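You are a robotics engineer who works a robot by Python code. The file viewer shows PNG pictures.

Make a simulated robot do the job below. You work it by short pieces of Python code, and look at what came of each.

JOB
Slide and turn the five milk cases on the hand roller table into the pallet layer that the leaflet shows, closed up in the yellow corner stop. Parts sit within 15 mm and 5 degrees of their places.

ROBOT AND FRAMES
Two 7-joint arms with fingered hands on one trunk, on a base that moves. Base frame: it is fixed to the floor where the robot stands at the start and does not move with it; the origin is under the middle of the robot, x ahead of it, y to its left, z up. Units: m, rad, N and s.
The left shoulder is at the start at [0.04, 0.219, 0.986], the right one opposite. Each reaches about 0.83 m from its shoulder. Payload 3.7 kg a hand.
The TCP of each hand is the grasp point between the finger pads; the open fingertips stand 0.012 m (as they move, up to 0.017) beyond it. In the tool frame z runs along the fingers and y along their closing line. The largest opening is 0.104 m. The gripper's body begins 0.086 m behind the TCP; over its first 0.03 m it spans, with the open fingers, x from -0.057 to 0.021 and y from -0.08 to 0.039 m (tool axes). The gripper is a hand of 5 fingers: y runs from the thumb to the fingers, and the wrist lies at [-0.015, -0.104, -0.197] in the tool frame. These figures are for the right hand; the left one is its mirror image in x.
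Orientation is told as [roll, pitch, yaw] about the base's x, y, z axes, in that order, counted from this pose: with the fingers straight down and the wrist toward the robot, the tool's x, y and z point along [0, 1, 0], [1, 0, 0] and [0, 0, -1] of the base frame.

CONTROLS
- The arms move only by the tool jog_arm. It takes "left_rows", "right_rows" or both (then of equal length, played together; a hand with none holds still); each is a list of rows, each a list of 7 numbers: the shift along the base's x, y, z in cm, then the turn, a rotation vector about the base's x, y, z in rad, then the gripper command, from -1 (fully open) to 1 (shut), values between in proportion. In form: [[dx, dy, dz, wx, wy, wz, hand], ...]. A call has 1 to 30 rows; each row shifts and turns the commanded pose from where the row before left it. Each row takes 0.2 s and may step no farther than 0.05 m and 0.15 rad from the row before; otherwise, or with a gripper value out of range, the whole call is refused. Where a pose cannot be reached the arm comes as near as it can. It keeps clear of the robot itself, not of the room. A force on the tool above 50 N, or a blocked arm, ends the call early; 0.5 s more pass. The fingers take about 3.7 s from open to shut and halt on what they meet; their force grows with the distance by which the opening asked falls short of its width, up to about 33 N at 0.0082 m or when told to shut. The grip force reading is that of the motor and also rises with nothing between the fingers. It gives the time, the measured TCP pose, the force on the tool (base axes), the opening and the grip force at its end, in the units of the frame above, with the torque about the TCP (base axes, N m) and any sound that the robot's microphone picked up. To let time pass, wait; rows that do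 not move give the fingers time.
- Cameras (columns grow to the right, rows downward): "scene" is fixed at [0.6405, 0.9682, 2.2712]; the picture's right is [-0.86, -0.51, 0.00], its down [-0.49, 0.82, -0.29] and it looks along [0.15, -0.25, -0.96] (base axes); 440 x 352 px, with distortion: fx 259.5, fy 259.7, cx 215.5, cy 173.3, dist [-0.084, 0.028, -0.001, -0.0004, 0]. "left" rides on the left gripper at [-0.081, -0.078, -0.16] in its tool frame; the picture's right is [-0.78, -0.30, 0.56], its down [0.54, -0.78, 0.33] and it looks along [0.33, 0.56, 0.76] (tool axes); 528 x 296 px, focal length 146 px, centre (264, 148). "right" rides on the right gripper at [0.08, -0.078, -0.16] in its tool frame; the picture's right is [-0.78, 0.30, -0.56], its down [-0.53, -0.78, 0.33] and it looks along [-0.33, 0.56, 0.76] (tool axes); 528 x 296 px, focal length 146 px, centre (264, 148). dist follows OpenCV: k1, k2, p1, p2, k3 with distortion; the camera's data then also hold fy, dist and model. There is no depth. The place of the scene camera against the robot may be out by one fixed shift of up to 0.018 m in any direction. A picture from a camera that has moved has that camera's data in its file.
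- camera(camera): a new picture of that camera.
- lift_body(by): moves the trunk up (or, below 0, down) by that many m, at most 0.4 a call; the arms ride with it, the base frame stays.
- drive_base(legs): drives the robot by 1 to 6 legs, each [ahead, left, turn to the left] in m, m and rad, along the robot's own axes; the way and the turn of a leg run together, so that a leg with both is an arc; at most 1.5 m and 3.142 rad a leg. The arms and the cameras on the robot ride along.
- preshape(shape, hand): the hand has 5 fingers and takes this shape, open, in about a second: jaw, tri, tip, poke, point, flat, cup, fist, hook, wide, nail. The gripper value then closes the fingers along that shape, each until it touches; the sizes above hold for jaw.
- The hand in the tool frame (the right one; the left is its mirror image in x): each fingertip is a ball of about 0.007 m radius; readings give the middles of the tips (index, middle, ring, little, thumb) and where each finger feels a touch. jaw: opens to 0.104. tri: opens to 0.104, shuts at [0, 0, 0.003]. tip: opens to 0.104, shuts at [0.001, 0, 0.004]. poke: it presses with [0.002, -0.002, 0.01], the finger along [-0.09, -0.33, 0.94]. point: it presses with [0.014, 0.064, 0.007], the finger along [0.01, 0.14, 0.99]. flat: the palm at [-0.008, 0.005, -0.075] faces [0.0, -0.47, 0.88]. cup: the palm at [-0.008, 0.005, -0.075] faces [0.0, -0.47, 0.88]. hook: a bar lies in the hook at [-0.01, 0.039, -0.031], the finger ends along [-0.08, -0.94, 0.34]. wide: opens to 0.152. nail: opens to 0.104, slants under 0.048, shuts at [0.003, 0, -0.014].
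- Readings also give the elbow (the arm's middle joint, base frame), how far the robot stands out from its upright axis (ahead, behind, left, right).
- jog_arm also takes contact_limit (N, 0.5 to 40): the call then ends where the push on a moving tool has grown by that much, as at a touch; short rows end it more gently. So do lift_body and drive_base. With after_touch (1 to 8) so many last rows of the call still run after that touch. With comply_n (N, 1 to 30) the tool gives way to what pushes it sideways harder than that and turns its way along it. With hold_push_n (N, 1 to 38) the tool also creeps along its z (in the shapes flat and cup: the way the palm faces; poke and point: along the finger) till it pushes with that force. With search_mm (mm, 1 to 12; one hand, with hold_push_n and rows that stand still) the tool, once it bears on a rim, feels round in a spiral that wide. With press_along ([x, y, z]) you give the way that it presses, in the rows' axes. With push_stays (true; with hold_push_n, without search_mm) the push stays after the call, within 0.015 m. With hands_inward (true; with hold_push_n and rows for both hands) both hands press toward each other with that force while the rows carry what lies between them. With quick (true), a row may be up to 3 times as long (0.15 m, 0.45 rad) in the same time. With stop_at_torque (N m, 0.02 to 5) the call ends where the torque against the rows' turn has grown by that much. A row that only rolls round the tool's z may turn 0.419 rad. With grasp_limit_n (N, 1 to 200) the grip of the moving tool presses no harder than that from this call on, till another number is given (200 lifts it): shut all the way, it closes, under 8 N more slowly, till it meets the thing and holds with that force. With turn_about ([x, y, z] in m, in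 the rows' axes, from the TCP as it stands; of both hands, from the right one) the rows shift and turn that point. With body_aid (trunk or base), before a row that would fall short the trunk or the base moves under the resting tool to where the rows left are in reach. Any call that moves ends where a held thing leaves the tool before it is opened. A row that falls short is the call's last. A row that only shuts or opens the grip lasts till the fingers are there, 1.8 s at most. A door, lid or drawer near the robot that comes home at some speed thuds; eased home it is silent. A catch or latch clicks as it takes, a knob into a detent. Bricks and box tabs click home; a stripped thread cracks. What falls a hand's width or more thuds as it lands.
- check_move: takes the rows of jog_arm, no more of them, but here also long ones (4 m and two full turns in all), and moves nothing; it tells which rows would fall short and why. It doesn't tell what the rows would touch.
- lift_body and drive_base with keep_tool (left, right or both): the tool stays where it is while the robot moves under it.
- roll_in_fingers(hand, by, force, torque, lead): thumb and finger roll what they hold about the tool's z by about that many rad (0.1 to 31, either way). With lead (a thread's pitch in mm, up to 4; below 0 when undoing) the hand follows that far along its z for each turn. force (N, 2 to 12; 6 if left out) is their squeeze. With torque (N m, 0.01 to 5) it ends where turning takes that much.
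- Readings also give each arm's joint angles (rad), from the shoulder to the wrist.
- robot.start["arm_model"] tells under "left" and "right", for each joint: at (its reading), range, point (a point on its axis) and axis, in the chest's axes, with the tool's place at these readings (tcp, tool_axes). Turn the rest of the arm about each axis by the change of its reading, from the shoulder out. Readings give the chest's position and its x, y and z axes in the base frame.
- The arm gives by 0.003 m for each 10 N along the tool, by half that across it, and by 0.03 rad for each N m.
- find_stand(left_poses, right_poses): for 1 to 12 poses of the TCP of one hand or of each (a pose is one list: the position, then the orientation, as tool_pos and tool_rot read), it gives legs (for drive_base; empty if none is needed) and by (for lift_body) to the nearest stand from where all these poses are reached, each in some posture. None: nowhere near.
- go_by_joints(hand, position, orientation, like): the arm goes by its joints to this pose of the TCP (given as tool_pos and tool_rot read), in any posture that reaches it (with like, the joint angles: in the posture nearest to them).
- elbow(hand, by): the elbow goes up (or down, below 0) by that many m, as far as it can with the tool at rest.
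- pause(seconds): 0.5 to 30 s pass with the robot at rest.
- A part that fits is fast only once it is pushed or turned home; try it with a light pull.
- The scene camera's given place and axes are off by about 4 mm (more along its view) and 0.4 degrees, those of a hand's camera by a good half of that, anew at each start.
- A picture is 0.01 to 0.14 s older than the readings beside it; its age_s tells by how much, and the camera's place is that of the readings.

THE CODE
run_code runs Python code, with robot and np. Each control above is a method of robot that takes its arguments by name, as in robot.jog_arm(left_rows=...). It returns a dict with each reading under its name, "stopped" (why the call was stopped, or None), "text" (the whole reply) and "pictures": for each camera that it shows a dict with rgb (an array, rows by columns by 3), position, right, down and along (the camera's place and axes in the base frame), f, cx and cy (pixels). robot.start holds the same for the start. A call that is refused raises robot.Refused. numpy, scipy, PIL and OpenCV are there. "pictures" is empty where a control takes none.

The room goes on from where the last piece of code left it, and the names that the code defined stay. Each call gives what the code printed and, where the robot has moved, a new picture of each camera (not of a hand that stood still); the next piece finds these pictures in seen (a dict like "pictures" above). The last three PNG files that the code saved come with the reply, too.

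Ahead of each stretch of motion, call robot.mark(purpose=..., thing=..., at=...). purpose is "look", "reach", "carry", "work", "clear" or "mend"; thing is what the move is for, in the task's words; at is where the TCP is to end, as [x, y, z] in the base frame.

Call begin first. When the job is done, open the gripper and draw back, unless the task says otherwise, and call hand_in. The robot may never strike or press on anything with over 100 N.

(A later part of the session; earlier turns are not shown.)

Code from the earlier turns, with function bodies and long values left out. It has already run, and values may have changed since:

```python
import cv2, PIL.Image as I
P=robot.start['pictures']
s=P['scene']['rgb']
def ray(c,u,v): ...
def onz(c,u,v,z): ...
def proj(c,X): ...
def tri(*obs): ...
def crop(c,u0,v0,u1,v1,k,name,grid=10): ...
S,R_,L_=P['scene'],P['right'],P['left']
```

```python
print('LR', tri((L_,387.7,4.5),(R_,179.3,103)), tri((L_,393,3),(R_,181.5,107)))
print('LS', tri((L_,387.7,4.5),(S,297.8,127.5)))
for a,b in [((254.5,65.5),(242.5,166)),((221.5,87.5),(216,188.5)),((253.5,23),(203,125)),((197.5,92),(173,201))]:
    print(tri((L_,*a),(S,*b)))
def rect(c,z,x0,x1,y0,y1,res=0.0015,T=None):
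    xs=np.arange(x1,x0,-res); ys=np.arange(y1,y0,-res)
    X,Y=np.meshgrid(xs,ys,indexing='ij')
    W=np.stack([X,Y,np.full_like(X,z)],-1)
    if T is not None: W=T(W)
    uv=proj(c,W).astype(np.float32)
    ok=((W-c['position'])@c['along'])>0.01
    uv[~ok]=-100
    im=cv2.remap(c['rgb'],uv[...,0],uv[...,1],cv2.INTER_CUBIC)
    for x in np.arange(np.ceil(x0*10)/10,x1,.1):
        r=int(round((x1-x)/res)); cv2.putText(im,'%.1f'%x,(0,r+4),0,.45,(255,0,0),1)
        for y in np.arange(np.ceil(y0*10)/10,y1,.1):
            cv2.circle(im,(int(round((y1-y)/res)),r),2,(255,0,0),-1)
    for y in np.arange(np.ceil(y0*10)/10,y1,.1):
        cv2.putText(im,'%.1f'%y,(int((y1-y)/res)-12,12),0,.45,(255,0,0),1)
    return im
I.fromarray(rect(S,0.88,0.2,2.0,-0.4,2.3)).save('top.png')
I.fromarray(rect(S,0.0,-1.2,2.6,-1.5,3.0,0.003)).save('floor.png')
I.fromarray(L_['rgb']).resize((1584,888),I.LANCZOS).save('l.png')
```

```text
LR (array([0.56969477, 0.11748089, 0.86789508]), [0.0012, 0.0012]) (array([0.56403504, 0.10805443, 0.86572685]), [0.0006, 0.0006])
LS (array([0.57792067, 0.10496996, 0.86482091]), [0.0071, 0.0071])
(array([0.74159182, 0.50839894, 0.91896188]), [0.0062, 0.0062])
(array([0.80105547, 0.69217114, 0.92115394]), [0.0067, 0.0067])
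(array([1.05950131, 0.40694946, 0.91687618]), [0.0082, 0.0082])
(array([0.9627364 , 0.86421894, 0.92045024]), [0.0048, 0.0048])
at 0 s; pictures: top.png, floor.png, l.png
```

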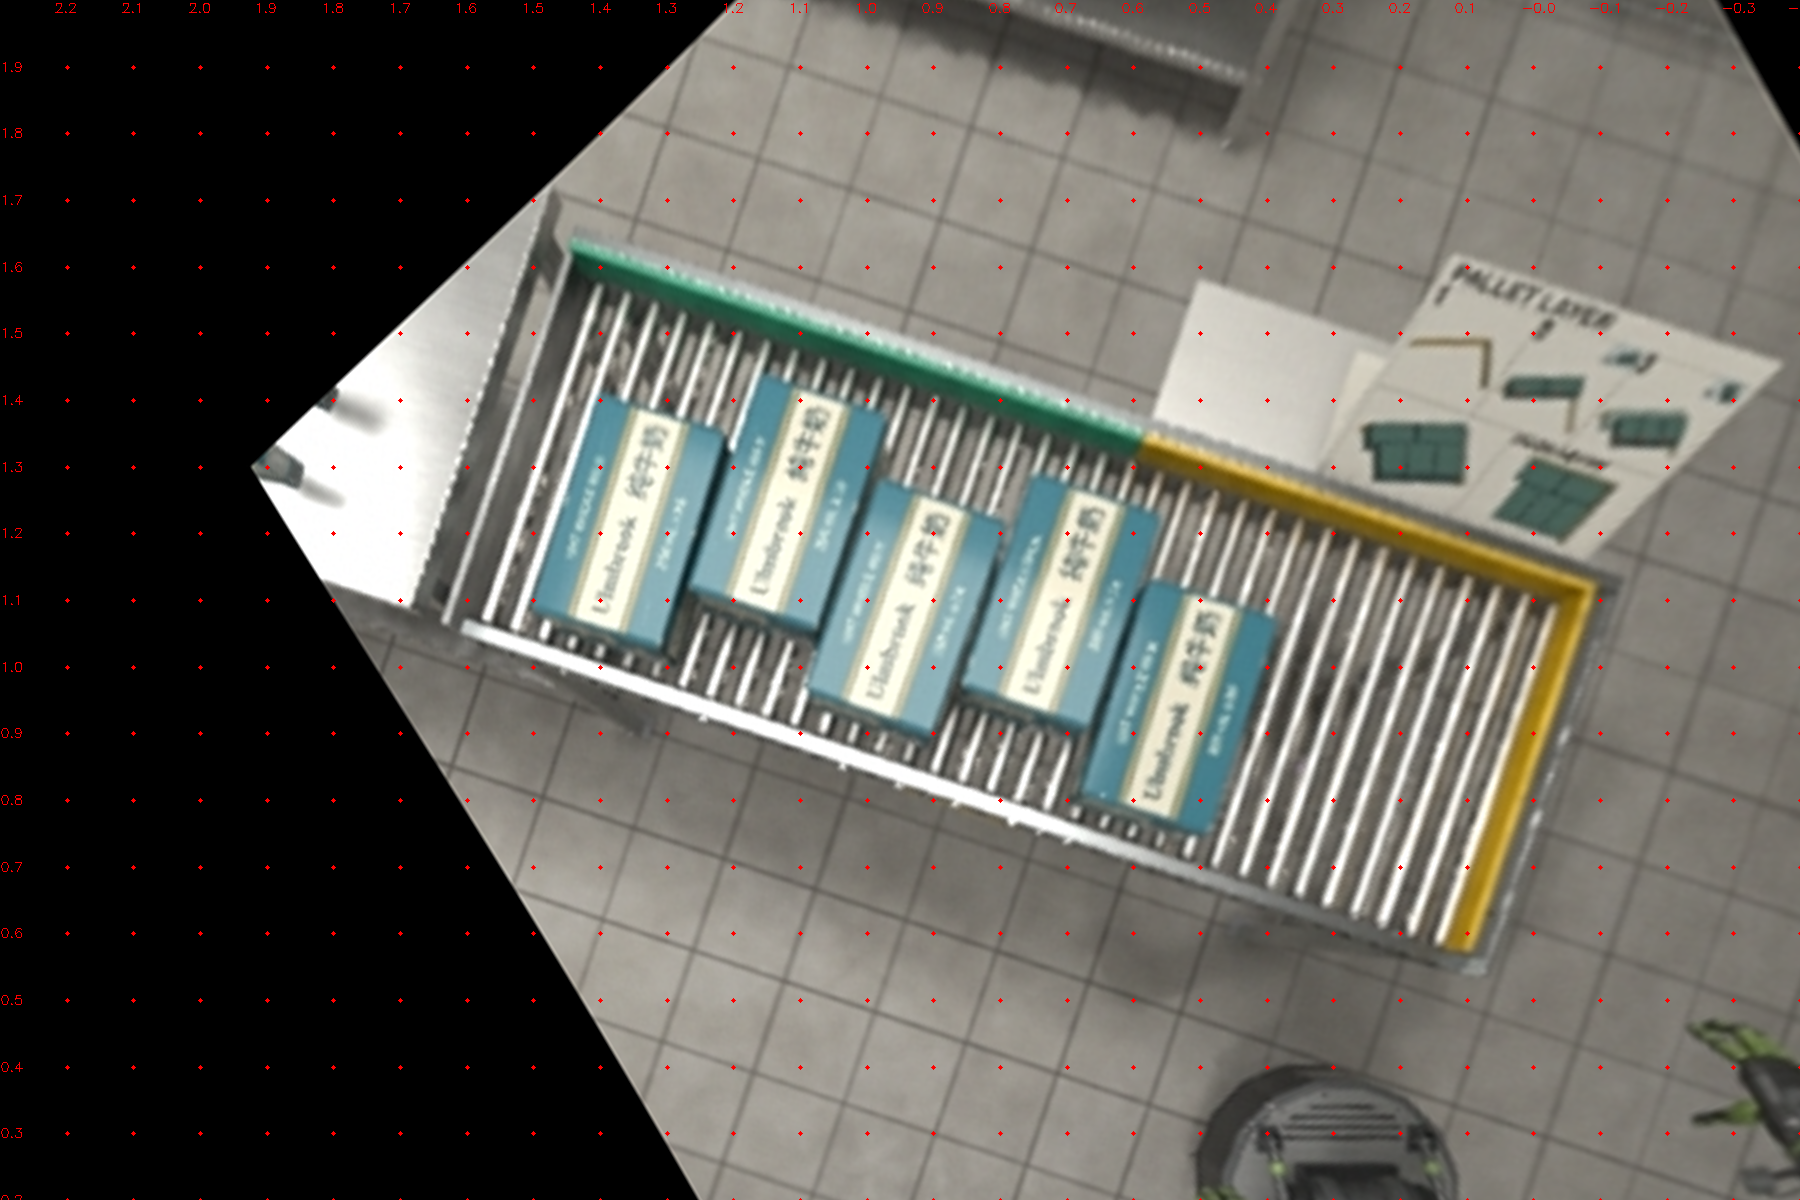

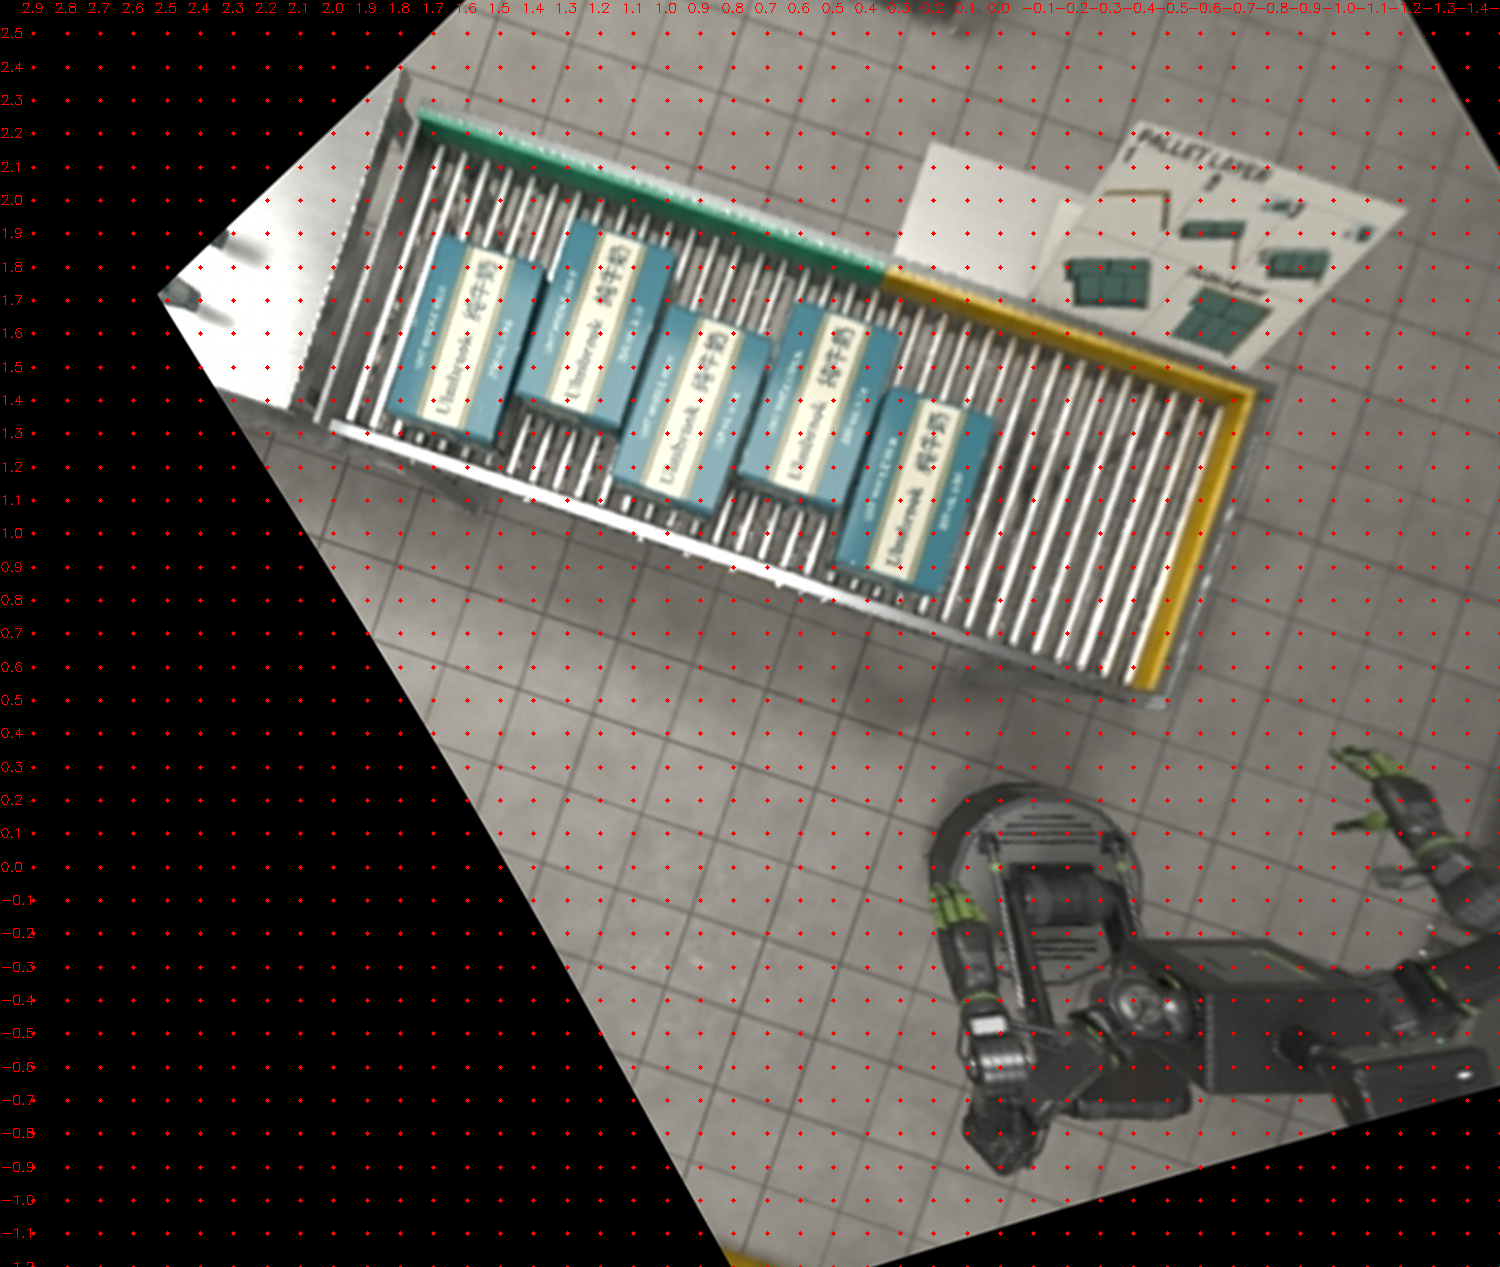

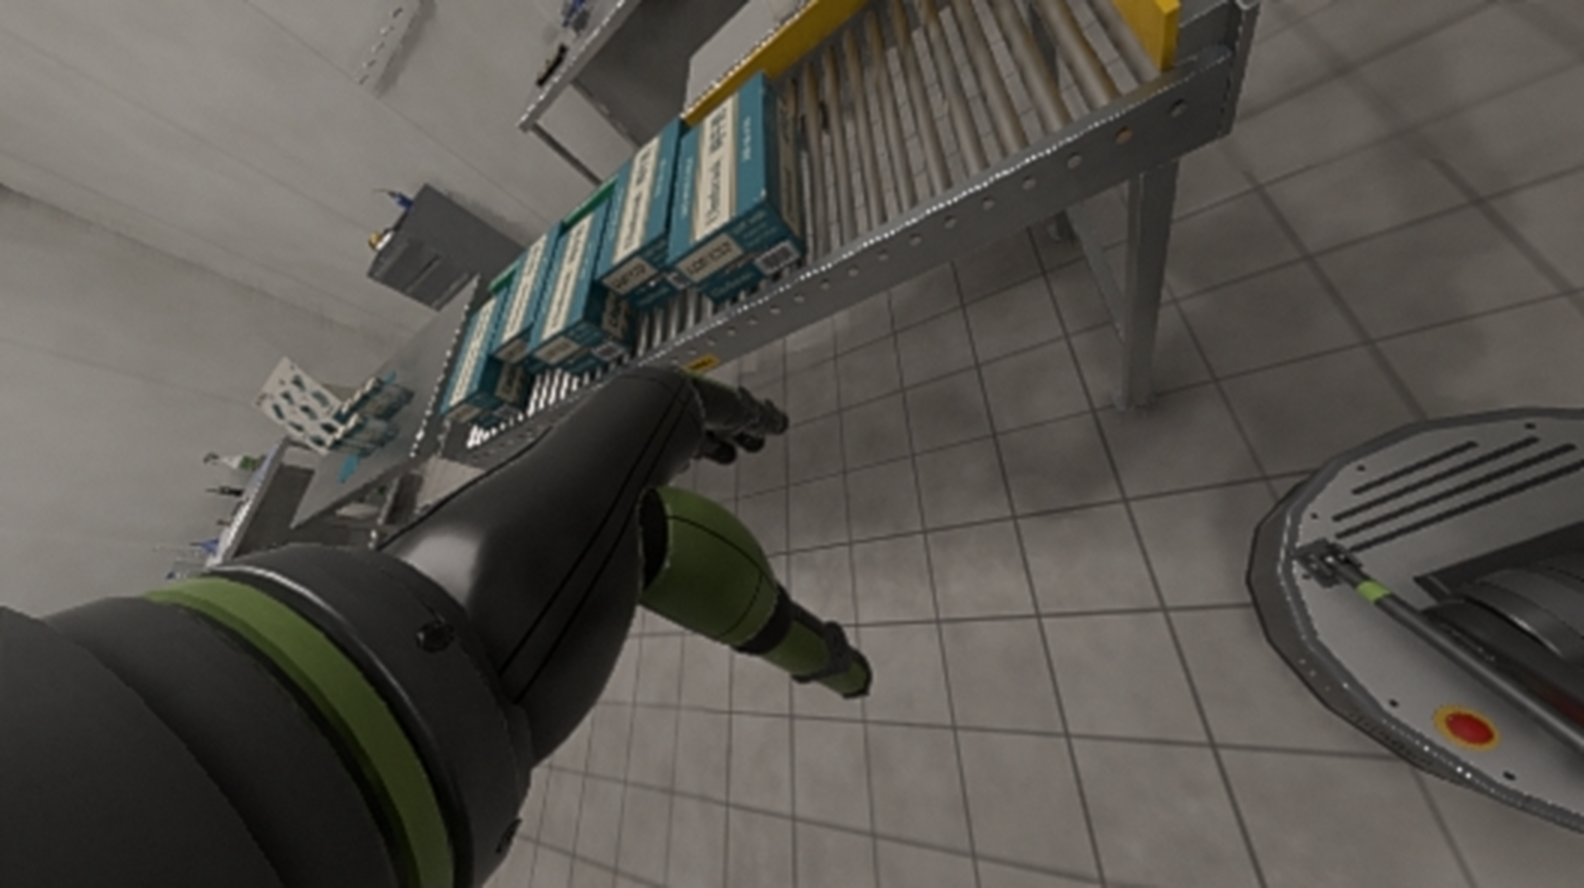

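```python
from scipy.spatial.transform import Rotation as Rot
from scipy.optimize import least_squares
def snap(cam,n=6):
    ims=[]
    for i in range(n):
        r=robot.camera(camera=cam); c=r['pictures'][cam]; ims.append(c['rgb'].astype(float))
    c=dict(c); c['f32']=np.mean(ims,0).astype(np.float32); c['rgb']=np.clip(c['f32']+.5,0,255).astype(np.uint8)
    return c
S0=snap('scene',10); L0=snap('left',6); R0=snap('right',6)
print({a:b for a,b in S0.items() if a not in('rgb','f32')})
R00=np.array([[0,1,0],[1,0,0],[0,0,-1.]]).T
def toolR(rpy): return Rot.from_euler('xyz',rpy).as_matrix()@R00
st=robot.start
def mark_crop(c,pts,u0,v0,u1,v1,k):
    im=cv2.resize(c['rgb'][v0:v1,u0:u1],None,fx=k,fy=k,interpolation=cv2.INTER_CUBIC).copy()
    for p in proj(c,np.array(pts)):
        cv2.circle(im,(int((p[0]-u0+.5)*k),int((p[1]-v0+.5)*k)),3,(255,0,0),-1)
    return im
tips={h:np.array(st[h+'_tool_pos'])+np.array(st[h+'_fingertips'])@toolR(st[h+'_tool_rot']).T for h in('left','right')}
I.fromarray(mark_crop(S0,np.vstack([tips['left'],tips['right'],L0['position'],R0['position']]),295,45,440,255,7)).save('a.png')
I.fromarray(np.hstack([mark_crop(L0,tips['left'],180,100,320,250,6),mark_crop(R0,tips['right'],210,100,350,250,6)])).save('b.png')
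```

```text
{'position': array([0.6405, 0.9682, 2.2712]), 'right': array([-0.8611, -0.5085,  0.    ]), 'down': array([-0.4864,  0.8237, -0.2913]), 'along': array([ 0.1481, -0.2508, -0.9566]), 'f': 259.5, 'cx': 215.5, 'cy': 173.3, 'fy': 259.7, 'dist': array([-0.084 ,  0.028 , -0.001 , -0.0004,  0.    ]), 'model': 'radial', 'age_s': 0.071}
at 0 s; pictures: a.png, b.png
```

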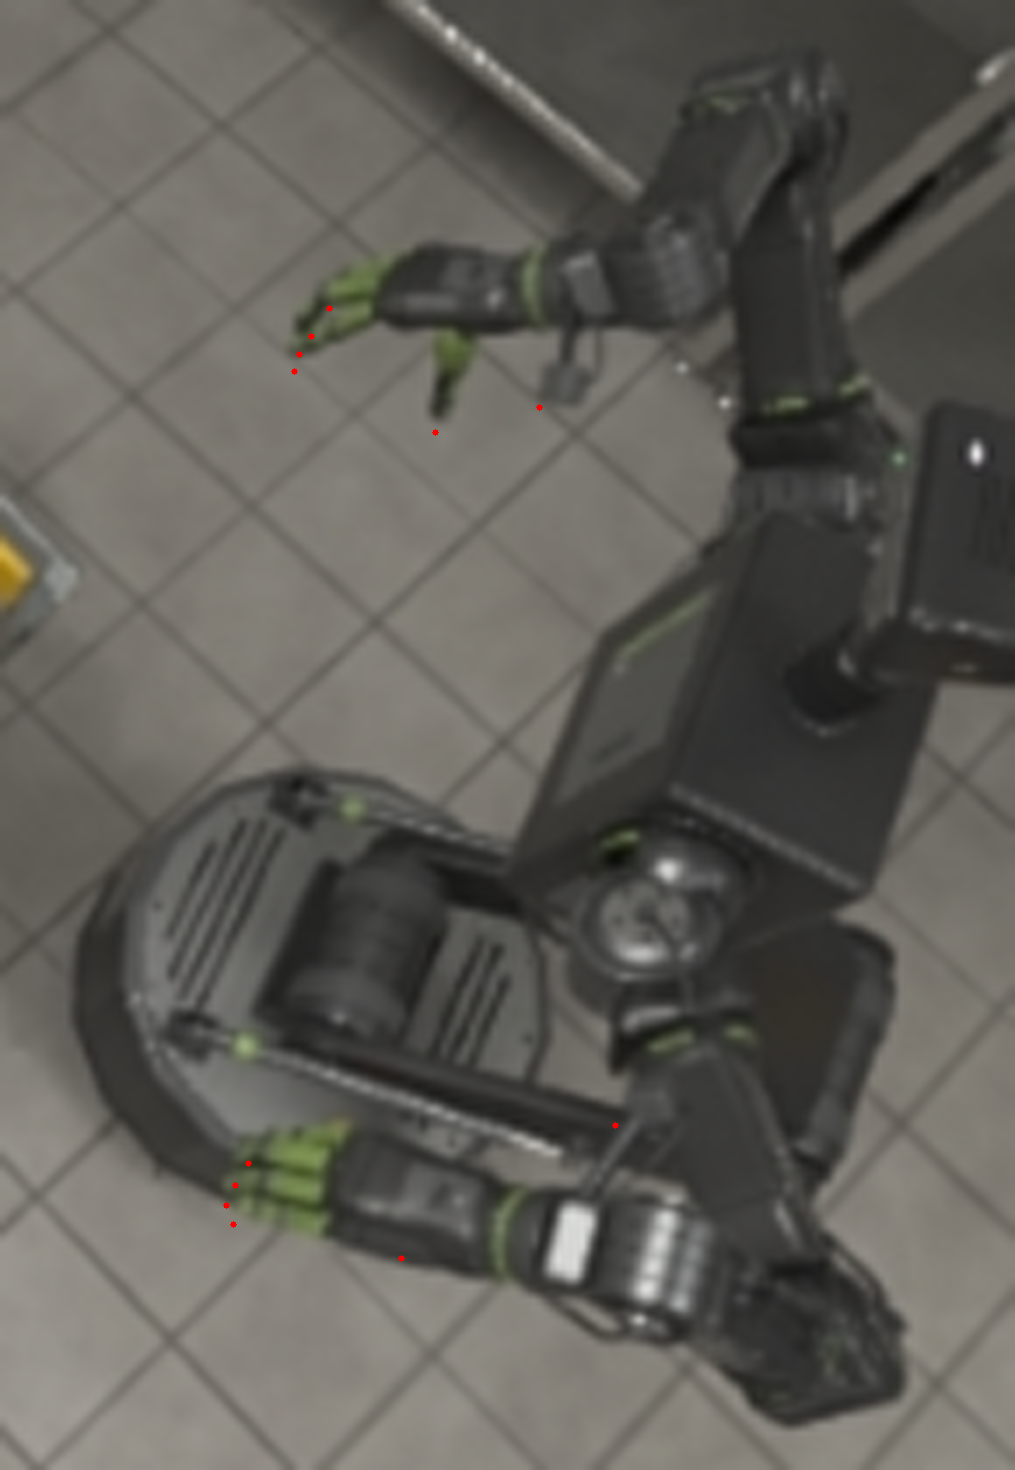

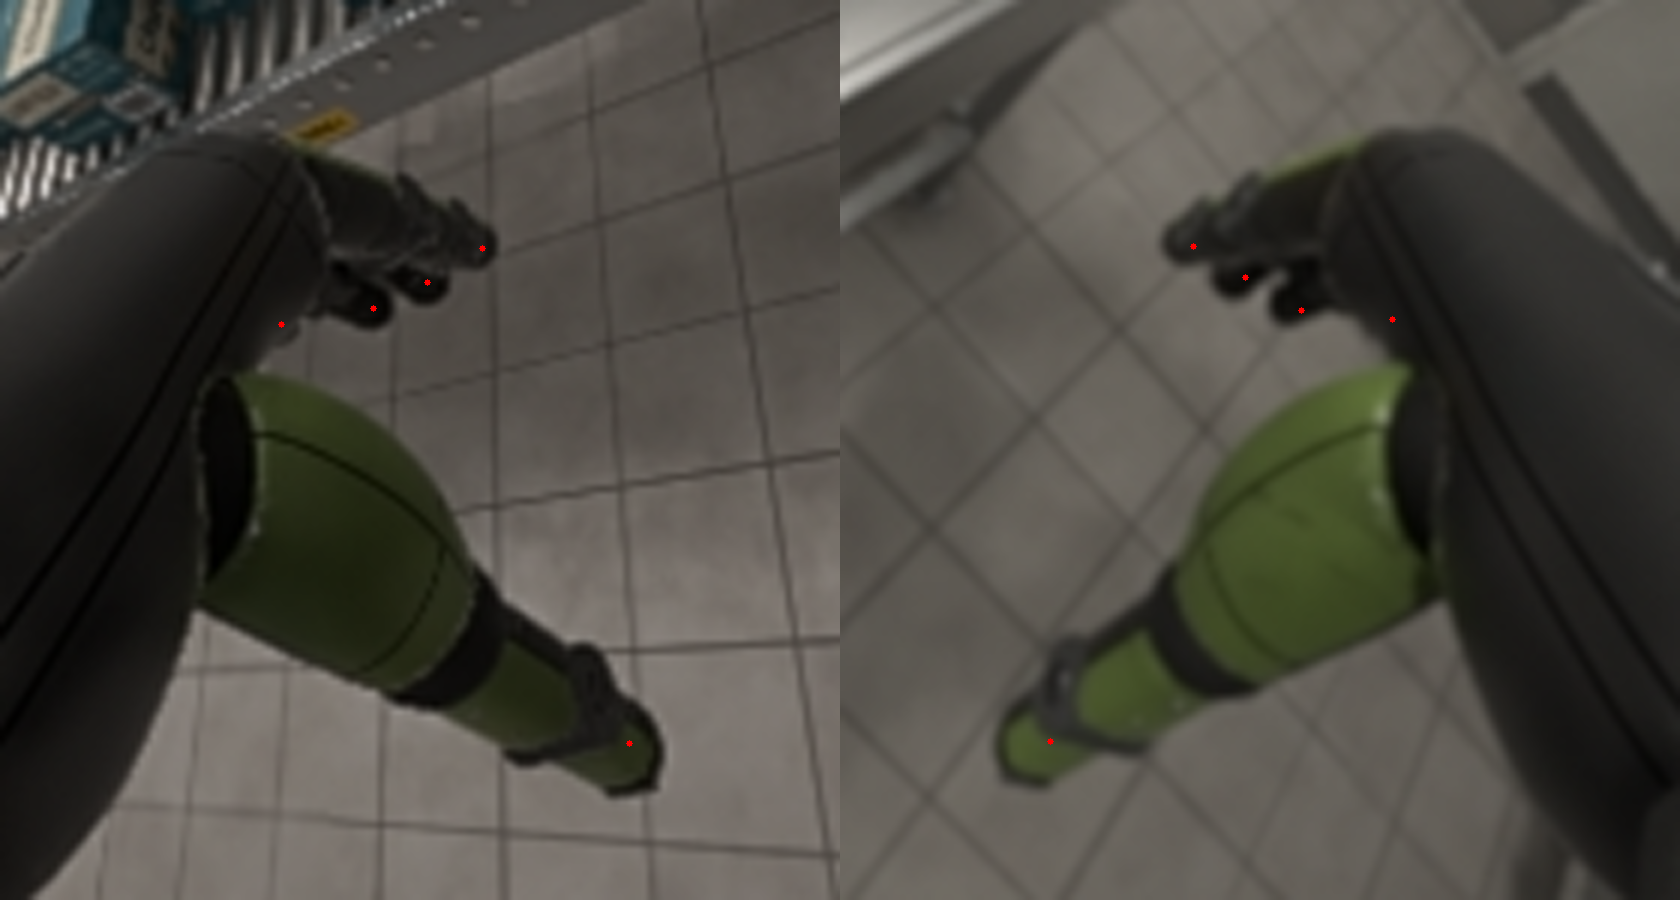

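```python
def adj(c,p):
    c=dict(c); Rm=Rot.from_rotvec(p[3:6]).as_matrix()
    c['position']=np.array(c['position'])+p[:3]
    for k in('right','down','along'): c[k]=Rm@np.array(c[k])
    return c
pts=[{'L':(387.7,4.5),'R':(179.3,103),'S':(297.8,127.5)},{'L':(393,3),'R':(181.5,107),'S':(299.3,126)},
 {'R':(283.5,61.5),'S':(234.3,65)},
 {'L':(254.5,65.5),'S':(242.5,166)},{'L':(221.5,87.5),'S':(216,188.5)},{'L':(253.5,23),'S':(203,125)},{'L':(197.5,92),'S':(173,201)}]
known=[(tips['right'][4],(295+440/7-.5,45+411/7-.5)),(tips['right'][0],(295+297/7-.5,45+348/7-.5))]
cams0={'S':S0,'L':L0,'R':R0}
X0=np.array([tri(*[(cams0[k],*v) for k,v in p.items()])[0] for p in pts])
def res(q):
    cs={'S':adj(S0,q[:6]),'L':adj(L0,q[6:12]),'R':adj(R0,q[12:18])}; X=q[18:].reshape(-1,3); r=[]
    for p,x in zip(pts,X):
        for k,v in p.items(): r+=list((proj(cs[k],x)-v)/.6)
    for x,v in known: r+=list((proj(cs['S'],x)-v)/.6)
    r+=list(q[:3]/.011)+list(q[3:6]/.005)+list(q[6:9]/.002)+list(q[9:12]/.004)+list(q[12:15]/.002)+list(q[15:18]/.004)
    return np.array(r)
sol=least_squares(res,np.r_[np.zeros(18),X0.ravel()]); q=sol.x
np.set_printoptions(precision=4,suppress=True,linewidth=160)
print(q[:18].reshape(3,6)); print(q[18:].reshape(-1,3)); print(sol.cost)
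SADJ=q[:6].copy(); Sc=adj(S0,SADJ)
TH=np.radians(-18.8); O=np.array([1.105,-0.055,0])
def t2b(W):
    W=np.asarray(W,float); return W@Rot.from_euler('z',TH).as_matrix().T+O
def b2t(W):
    return (np.asarray(W,float)-O)@Rot.from_euler('z',TH).as_matrix()
I.fromarray(np.vstack([rect(Sc,0.92,-.7,.1,-.12,1.72,.001,t2b),rect(Sc,0.867,-.7,.1,-.12,1.72,.001,t2b)])).save('top.png')
```

```text
[[-0.0028  0.0045 -0.0094  0.0044  0.0021 -0.0014]
 [-0.0007 -0.0001  0.0002 -0.001   0.0006  0.0004]
 [ 0.0005 -0.0005  0.0005 -0.0008 -0.0019 -0.0015]]
[[ 0.5708  0.1163  0.8674]
 [ 0.5654  0.1066  0.8654]
 [ 1.1153 -0.0775  0.8708]
 [ 0.7367  0.5143  0.9178]
 [ 0.7971  0.6979  0.9193]
 [ 1.0511  0.414   0.9157]
 [ 0.9582  0.8695  0.9189]]
2.995542541998704
at 0 s; pictures: top.png
```

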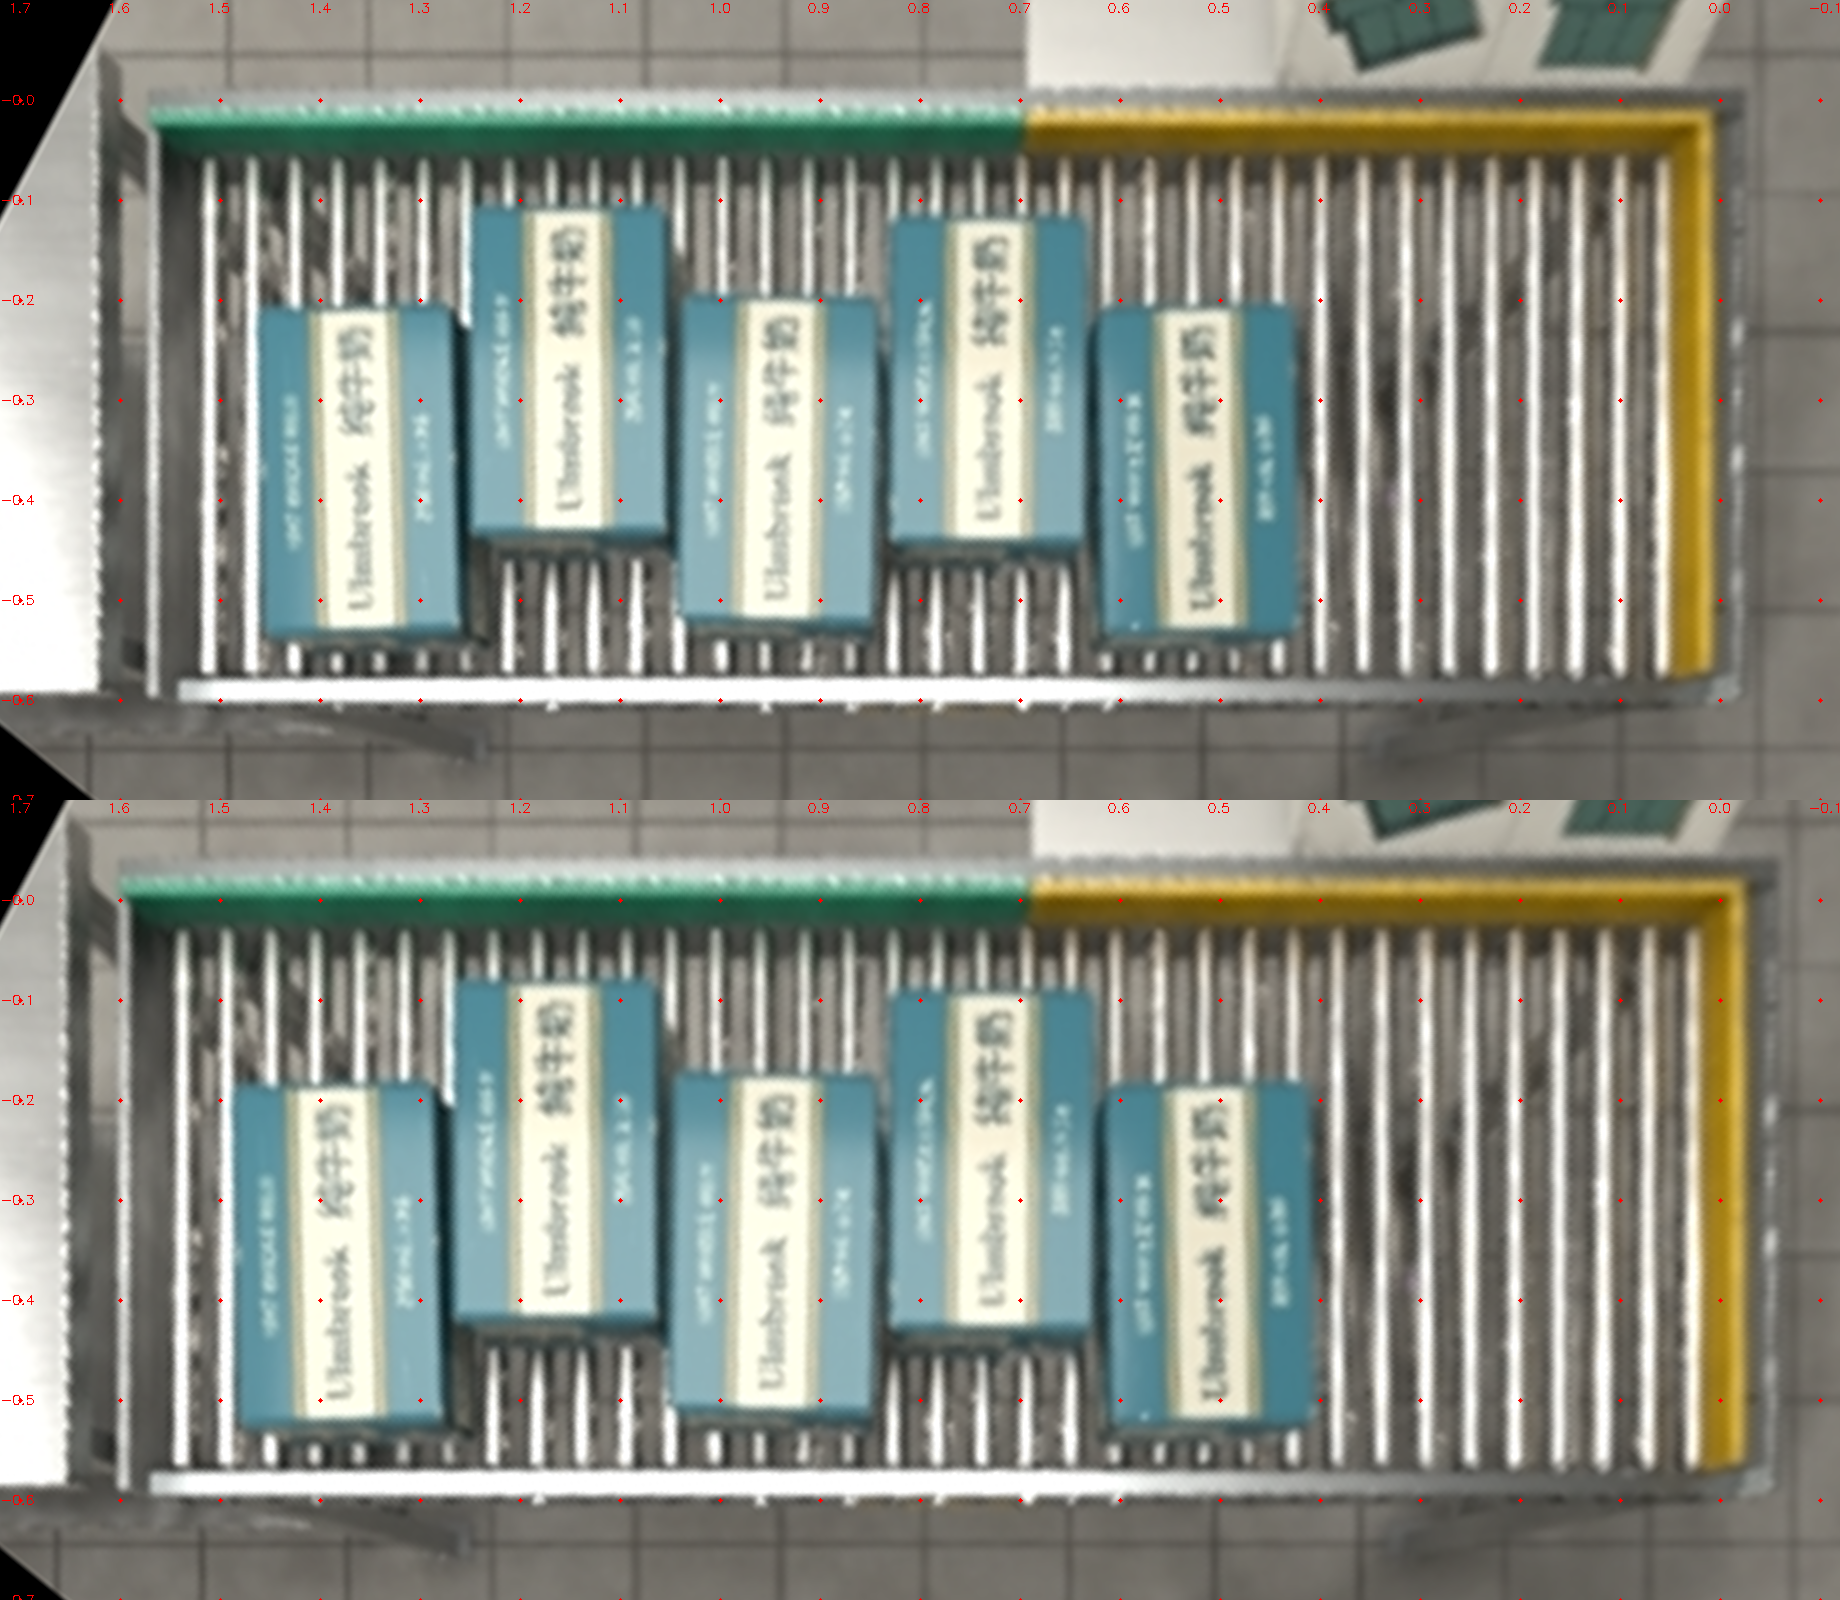

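```python
O=t2b([0.005,-0.010,0]); ZT=0.918
from scipy.ndimage import map_coordinates, gaussian_filter
def R2(a): return np.array([[np.cos(a),-np.sin(a)],[np.sin(a),np.cos(a)]])
def samp(c,Wt,img=None):
    img=c['rgb'].astype(float) if img is None else img
    uv=proj(c,t2b(Wt))
    return np.stack([map_coordinates(img[...,k],[uv[...,1],uv[...,0]],order=1,mode='nearest') for k in range(3)],-1)
def body(c,pose,A,B,z=None,img=None):
    z=ZT if z is None else z
    xy=np.stack([A,B],-1)@R2(pose[2]).T+pose[:2]
    return samp(c,np.concatenate([xy,np.full(A.shape+(1,),z)],-1),img)
init=[np.array(p) for p in [(-.372,.533,0),(-.283,.741,0),(-.363,.953,-.012),(-.273,1.162,0),(-.372,1.372,.025)]]
A,B=np.meshgrid(np.arange(-.19,.1901,.001),np.arange(-.125,.1251,.001),indexing='ij')
ims=[body(Sc,p,A,B,img=Sc['f32']) for p in init]
I.fromarray(cv2.resize(np.hstack([m[::-1,::-1] for m in ims]).astype(np.uint8),None,fx=1.4,fy=1.4)).save('a.png')
def edge(x,pr,lo,hi):
    g=np.abs(np.gradient(gaussian_filter(pr,1.5))); m=(x>lo)&(x<hi); g=g[m]; xx=x[m]; w=np.clip(g-.5*g.max(),0,None); return (xx*w).sum()/w.sum()
a=A[:,0];b=B[0]
for m in ims:
    ch=m[...,0]
    band=ch[:,(abs(b)<.035)].mean(1)
    teal=(m[...,2]-m[...,0])
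    tl=teal[:,(abs(b)>.06)&(abs(b)<.085)].mean(1)
    o=[edge(a,band,-.175,-.153),edge(a,band,.153,.175),edge(a,tl,.15,.18)]
    for sel in [(a>.11)&(a<.15),(a<-.11)&(a>-.15)]:
        pr=teal[sel].mean(0); o+=[edge(b,pr,-.11,-.085),edge(b,pr,-.06,-.035),edge(b,pr,.035,.06),edge(b,pr,.085,.11)]
    print(np.array(o))
# heights from left cam: bottom corner of case 1 under the top corner
Lc=adj(L0,q[6:12]);Rc=adj(R0,q[12:18])
def hz(c,uv,xy):
    return least_squares(lambda z:proj(c,[xy[0],xy[1],z[0]])-uv,[.8]).x, 
print(hz(Lc,(268.3,83.5),(0.7367,0.5143)),hz(Lc,(237,101.5),(0.7971,0.6979)),hz(Lc,(387,24),(.5708,.1163)))
print(b2t(tri((Lc,408.5,19.5),(Rc,182,131.5))[0]), b2t(tri((Lc,406,13.5),(Rc,183.5,125))[0]),b2t(tri((Lc,378,134),(Rc,165,174))[0]))
print('robot',b2t([0,0,0]))
```

```text
[-0.1595  0.157   0.1634 -0.0976 -0.047   0.0451  0.0974 -0.1012 -0.0517  0.0411  0.099 ]
[-0.1591  0.1573  0.1638 -0.0968 -0.0469  0.0455  0.0992 -0.1016 -0.0451  0.0468  0.0993]
[-0.1587  0.1573  0.1638 -0.098  -0.0477  0.0442  0.0974 -0.0992 -0.0463  0.0455  0.1006]
[-0.1594  0.1574  0.1638 -0.0981 -0.0446  0.0474  0.0987 -0.1017 -0.0457  0.0459  0.1003]
[-0.1599  0.1563  0.1636 -0.0973 -0.044   0.0477  0.0989 -0.1026 -0.0442  0.0474  0.1001]
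(array([0.8101]),) (array([0.8102]),) (array([0.8122]),)
[-0.5865 -0.0461  0.8053] [-0.5795 -0.0394  0.8237] [-0.5674 -0.0034 -0.0184]
robot [-1.0688 -0.294   0.    ]
at 0 s; pictures: a.png
```

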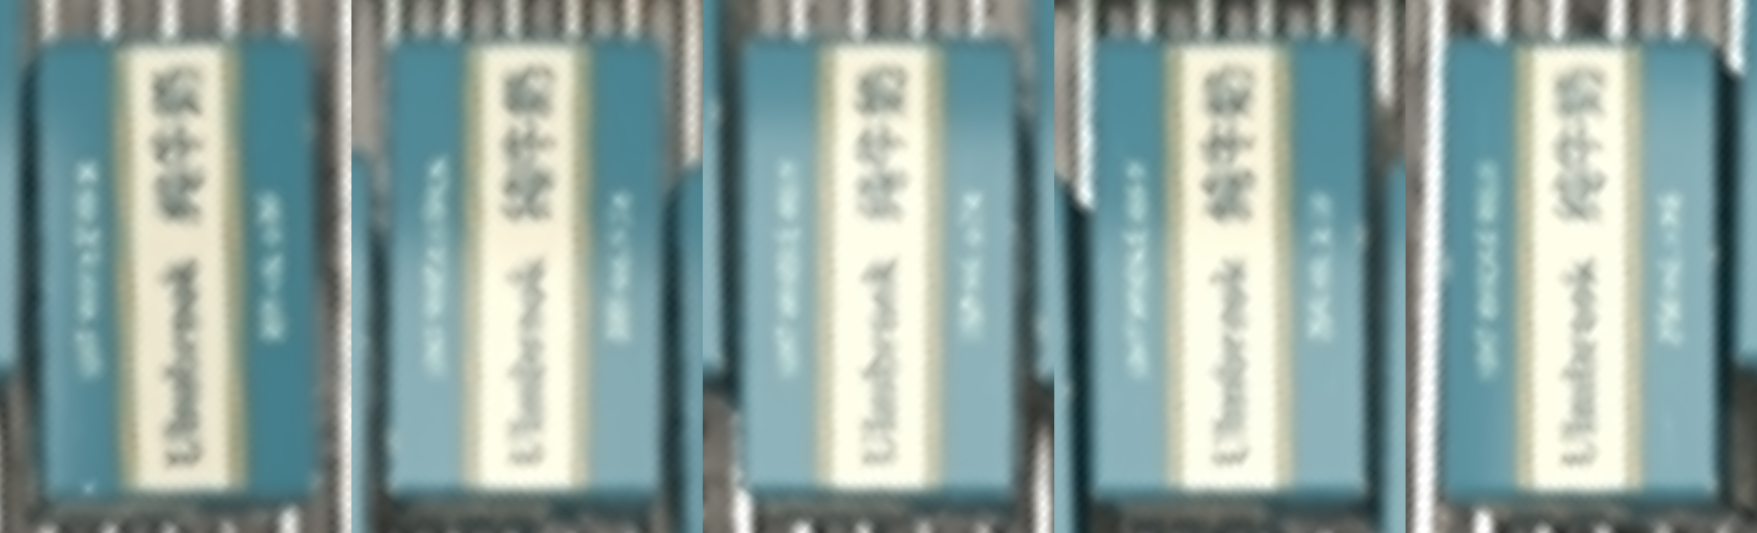

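```python
CL,CW=0.328,0.197
TA,TB=np.meshgrid(np.arange(-.162,.1621,.003),np.arange(-.09,.0901,.003),indexing='ij')
init[0]=init[0]+[0,-.003,.0167]; init[1]=init[1]+[0,0,-.006]; init[2]=init[2]+[0,-.001,-.005]; init[3]=init[3]+[0,.0007,.005]; init[4]=init[4]+[0,.0017,0]
init=[p+[-.001,0,0] for p in init]
def feat(m):
    g=m[...,0]; hp=g-gaussian_filter(g,6,mode='nearest')
    return np.stack([hp,(m[...,2]-m[...,0])],-1)
TMP=np.mean([feat(body(Sc,p,TA,TB,img=Sc['f32'])) for p in init],0)
def fitcase(c,p0,wide=False):
    img=c.get('f32',None)
    f=lambda p:(feat(body(c,p,TA,TB,img=img))-TMP).ravel()
    p0=np.array(p0,float)
    if wide:
        best=[]
        Tm=TMP[::3,::3,1]; im=c['rgb'].astype(float)
        for dx in np.arange(-.06,.061,.015):
            for dy in np.arange(-.06,.061,.015):
                for dt in np.arange(-.4,.41,.1):
                    p=p0+[dx,dy,dt]; m=body(c,p,TA[::3,::3],TB[::3,::3],img=im)
                    best.append((np.minimum(abs(m[...,2]-m[...,0]-Tm),35).mean(),tuple(p)))
        best.sort(); ss=[least_squares(f,np.array(p),loss='cauchy',f_scale=12,x_scale=[.01,.01,.1],diff_step=None) for _,p in best[:6]]
        s=min(ss,key=lambda s:s.cost)
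    else: s=least_squares(f,p0,loss='cauchy',f_scale=12,x_scale=[.01,.01,.1])
    return s.x,float(np.mean(abs(s.fun)<15))
cases=[fitcase(Sc,p)[0] for p in init]
for p in cases: print(p[:2],np.degrees(p[2]).round(1))
AM=robot.start['arm_model']
def fk(h,qj):
    m=AM[h]; Rm=np.eye(3); t=np.zeros(3); pts=[]
    for i in range(7):
        pt=np.array(m['point'][i]); pts.append(Rm@pt+t)
        Ri=Rot.from_rotvec(np.array(m['axis'][i])*(qj[i]-m['at'][i])).as_matrix()
        t=t+Rm@(pt-Ri@pt); Rm=Rm@Ri
    return Rm@np.array(m['tcp'])+t, Rm@np.array(m['tool_axes']).T, np.array(pts)
def ik(h,p,Rt,q0,w=.002):
    rg=np.array(AM[h]['range']); mid=rg.mean(1); sp=(rg[:,1]-rg[:,0])/2
    def f(qj):
        a,b,_=fk(h,qj); return np.r_[a-p,.2*Rot.from_matrix(b@Rt.T).as_rotvec(),w*(qj-q0),w*1.0*((qj-mid)/sp)**3]
    s=least_squares(f,np.clip(q0,rg[:,0]+.02,rg[:,1]-.02),bounds=(rg[:,0]+.01,rg[:,1]-.01))
    return s.x,np.linalg.norm(s.fun[:6])
# chest geometry from the scene picture
for uv in [(512,862),(670,790),(742,520),(868,893),(600,690)]:
    u,v=295+uv[0]/7-.5,45+uv[1]/7-.5
    o,d=ray(Sc,u,v); print(uv,[ (o+d*(y-o[1])/d[1]).round(3) for y in(.13,-.13)])
```

```text
[-0.3733  0.5302] 1.0
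[-0.2837  0.741 ] -0.3
[-0.3635  0.9519] -1.0
[-0.2739  1.1628] 0.3
[-0.3736  1.3735] 1.5
(512, 862) [array([0.102, 0.13 , 0.856]), array([-0.064, -0.13 ,  0.423])]
(670, 790) [array([0.089, 0.13 , 1.048]), array([-0.08 , -0.13 ,  0.674])]
(742, 520) [array([0.23 , 0.13 , 1.323]), array([ 0.104, -0.13 ,  1.033])]
(868, 893) [array([-0.069,  0.13 ,  1.05 ]), array([-0.286, -0.13 ,  0.676])]
(600, 690) [array([0.189, 0.13 , 1.114]), array([ 0.05, -0.13,  0.76])]
at 0 s; pictures: none, as the robot has not moved
```

```python
def Rt_(yaw,pitch=0,roll=0):  # in table axes; pitch>0: fingers lean forward
    return Rot.from_euler('xyz',[np.radians(roll),-np.radians(pitch),np.radians(yaw)]).as_matrix()@R00
def segd(a,b,c,d):
    s=np.linspace(0,1,15)[:,None]; A_=a+(b-a)*s; B_=c+(d-c)*s
    return np.min(np.linalg.norm(A_[:,None]-B_[None],axis=-1))
def evalplan(stand,zs,keys):
    qs={h:np.array(AM[h]['at']) for h in AM}; ch=np.array([*stand,zs])
    for name,kl,kr in keys:
        out=[name]; ln={}
        for h,k in(('left',kl),('right',kr)):
            p=np.array(k[:3])-ch; Rm=Rt_(*k[3:])
            for it in range(3): qs[h],e=ik(h,p,Rm,qs[h])
            t,_,pt=fk(h,qs[h]); cam=t+Rm@np.array([-.08 if h=='left' else .08,-.078,-.16])
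            ln[h]=[(pt[1],pt[3]),(pt[3],pt[5]),(pt[5],t),(pt[6],cam)]
            out+=['\n   ',h,'err %.3f'%e,'wr %.3f'%np.linalg.norm(pt[5]-pt[1]),qs[h].round(2),'elb',(pt[3]+ch).round(2)]
        out+=['gap %.3f'%min(segd(*a,*b) for a in ln['left'] for b in ln['right'])]
        print(*out)
def bp(c,th,a,b): return list(np.array(c)+R2(np.radians(th))@[a,b])
keys=[]
for th,c,yl,yr in[(0,(-.373,.53),-70,0),(30,(-.36,.46),-55,15),(62,(-.345,.42),-30,30)]:
    keys.append(('c1 %d'%th,bp(c,th,-.135,.14)+[.84,yl],bp(c,th,.115,-.135)+[.84,yr]))
for th,c,yl,yr in[(0,(-.284,.741),0,70),(-30,(-.32,.60),-15,55),(-62,(-.335,.52),-30,30)]:
    keys.append(('c2 %d'%th,bp(c,th,.135,.135)+[.85,yl,8],bp(c,th,-.125,-.14)+[.84,yr]))
evalplan((-.84,.47),1.136,keys)
# base outline
for z in(0,.1,.2): print(z,[onz(Sc,295+u/7,45+v/7,z)[:2].round(2) for u,v in[(75,1000),(150,830),(310,770),(150,1160),(130,930),(545,1000)]], onz(Lc,1248/3,580/3,z).round(2),onz(Lc,1480/3,410/3,z).round(2),onz(Rc,410/3,675/3,z).round(2))
for z in(0,.5,1): print(b2t(onz(Sc,432,342,z)))
```

```text
c1 0 
    left err 0.000 wr 0.300 [ 0.59  1.28 -0.86  2.25  1.48 -0.93 -0.43] elb [-0.73  0.99  1.06] 
    right err 0.000 wr 0.467 [ 1.53  0.43 -1.83  1.54 -2.26  1.08 -1.76] elb [-0.5   0.14  1.12] gap 0.303
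c1 30 
    left err 0.000 wr 0.241 [ 0.66  0.72 -1.09  2.46  0.68 -1.36  0.49] elb [-0.64  0.88  0.94] 
    right err 0.000 wr 0.530 [ 1.49  0.34 -1.78  1.17 -2.01  0.82 -2.33] elb [-0.5   0.16  1.11] gap 0.302
c1 62 
    left err 0.000 wr 0.331 [ 0.91  0.11 -1.45  2.13  0.37 -1.73  1.19] elb [-0.55  0.7   0.94] 
    right err 0.000 wr 0.572 [ 1.44  0.15 -1.69  0.86 -1.75  0.75 -2.87] elb [-0.49  0.22  1.09] gap 0.153
c2 0 
    left err 0.000 wr 0.568 [ 1.08  0.71 -0.87  0.89  1.03 -0.82  0.05] elb [-0.57  0.88  1.03] 
    right err 0.000 wr 0.455 [ 1.53  0.15 -1.84  1.59 -1.84  0.68 -2.78] elb [-0.48  0.22  1.12] gap 0.296
c2 -30 
    left err 0.000 wr 0.552 [ 1.11  0.44 -0.99  1.02  0.86 -0.88  0.23] elb [-0.53  0.81  1.02] 
    right err 0.000 wr 0.336 [ 1.41  0.34 -1.78  2.11 -2.38  1.04 -2.11] elb [-0.5   0.16  1.08] gap 0.243
c2 -62 
    left err 0.000 wr 0.570 [ 1.19  0.12 -1.11  0.87  0.9  -0.84  0.17] elb [-0.5   0.71  1.03] 
    right err 0.000 wr 0.335 [ 1.48  0.1  -1.86  2.12 -2.47  1.38 -1.47] elb [-0.48  0.24  1.1 ] gap 0.125
0 [array([0.21, 0.09]), array([ 0.22, -0.17]), array([ 0.06, -0.36]), array([0.04, 0.23]), array([ 0.19, -0.03]), array([-0.34, -0.22])] [0.14 0.2  0.  ] [ 0.25 -0.25  0.  ] [0.25 0.07 0.  ]
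0.1 [array([0.23, 0.13]), array([ 0.24, -0.12]), array([ 0.09, -0.3 ]), array([0.06, 0.27]), array([0.21, 0.02]), array([-0.3 , -0.17])] [0.14 0.22 0.1 ] [ 0.24 -0.19  0.1 ] [0.26 0.06 0.1 ]
0.2 [array([0.25, 0.17]), array([ 0.26, -0.07]), array([ 0.11, -0.24]), array([0.09, 0.3 ]), array([0.23, 0.06]), array([-0.25, -0.12])] [0.14 0.24 0.2 ] [ 0.23 -0.14  0.2 ] [0.26 0.06 0.2 ]
[-2.476  -0.0038  0.    ]
[-2.1008  0.181   0.5   ]
[-1.7255  0.3658  1.    ]
at 0 s; pictures: none, as the robot has not moved
```

```python
LAST=dict(robot.start)
def show(r):
    global LAST; LAST=r
    print('t',r['time_s'],'stopped:',r['stopped'])
    Rz=Rot.from_euler('z',-TH).as_matrix()
    for h in('left','right'):
        rp=np.degrees(r[h+'_tool_rot']); 
        print(h,'pos',b2t(r[h+'_tool_pos']).round(4),'yaw/pitch/roll',round(rp[2]-np.degrees(TH),1),round(-rp[1],1),round(rp[0],1),'F',(Rz@r[h+'_force']).round(1),'T',(Rz@r[h+'_ft_torque']).round(2),'elb',b2t(r[h+'_elbow']).round(3),'q',np.round(r[h+'_joint angles'],2),r[h+'_shape'])
    x,y,hd=r['robot x, y, heading']; print('base',b2t([x,y,0])[:2],round(np.degrees(hd-TH),1),'chest',b2t(r['chest position']),r['stands out'])
    for k in r:
        if k not in robot.start and k!='pictures': print('  ',k,r[k])
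    return r
robot.mark(purpose='reach',thing='first milk case',at=list(t2b([-.26,.39,1.07])))
r=show(robot.lift_body(by=0.17,keep_tool='both'))
```

```text
t 3.2 stopped: None
left pos [-1.045   0.2927  1.0771] yaw/pitch/roll 18.9 0.2 -0.2 F [0.3 1.  0.2] T [-0.01  0.03 -0.01] elb [-1.368  0.094  1.195] q [ 1.41  2.32 -1.12  1.98  1.99 -1.21 -0.28] jaw
right pos [-0.6511 -0.2224  1.0638] yaw/pitch/roll 18.8 0.1 -0.1 F [-0.6  0.6  0.2] T [-0.    0.01 -0.02] elb [-0.673 -0.558  1.271] q [ 2.02  0.58 -1.66  2.15 -1.81  1.5  -1.55] jaw
base [-1.0719 -0.2918] 18.9 chest [-1.0687 -0.2929  1.1544] [0.495, 0.351, 0.609, 0.437]
at 3 s; pictures: scene
```

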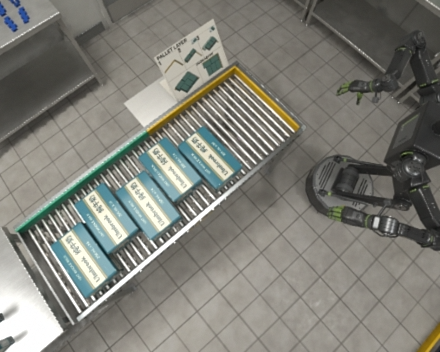

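```python
def leg_to(xt,yt,hd_t=0):
    x,y,hd=LAST['robot x, y, heading']; g=t2b([xt,yt,0])[:2]; d=R2(-hd)@(g-[x,y]); th=TH+np.radians(hd_t)-hd
    if abs(th)>1e-4:
        V=np.array([[np.sin(th),-(1-np.cos(th))],[1-np.cos(th),np.sin(th)]])/th; d=np.linalg.solve(V,d)
    return [float(d[0]),float(d[1]),float(th)]
lg=leg_to(-.845,.46); print(lg)
robot.mark(purpose='reach',thing='first milk case',at=list(t2b([-.425,.39,1.064])))
r=show(robot.drive_base(legs=[lg]))
```

```text
[0.3486202862343592, 0.7076986338501855, -0.32912189937493397]
t 8.1 stopped: None
left pos [-0.6292  1.0134  1.0771] yaw/pitch/roll 0.5 0.1 -0.2 F [-0.2  0.9  0.3] T [-0.03  0.01  0.02] elb [-0.998  0.931  1.197] q [ 1.41  2.32 -1.12  1.98  1.99 -1.21 -0.28] jaw
right pos [-0.4189  0.4023  1.0642] yaw/pitch/roll 0.3 0.1 -0.1 F [-0.2  1.  -1.2] T [-0.02 -0.02  0.01] elb [-0.548  0.092  1.273] q [ 2.02  0.58 -1.66  2.15 -1.81  1.5  -1.55] jaw
base [-0.8378  0.4611] 0.0 chest [-0.8392  0.4685  1.1534] [0.496, 0.35, 0.609, 0.436]
at 8 s; pictures: scene, right, left
```

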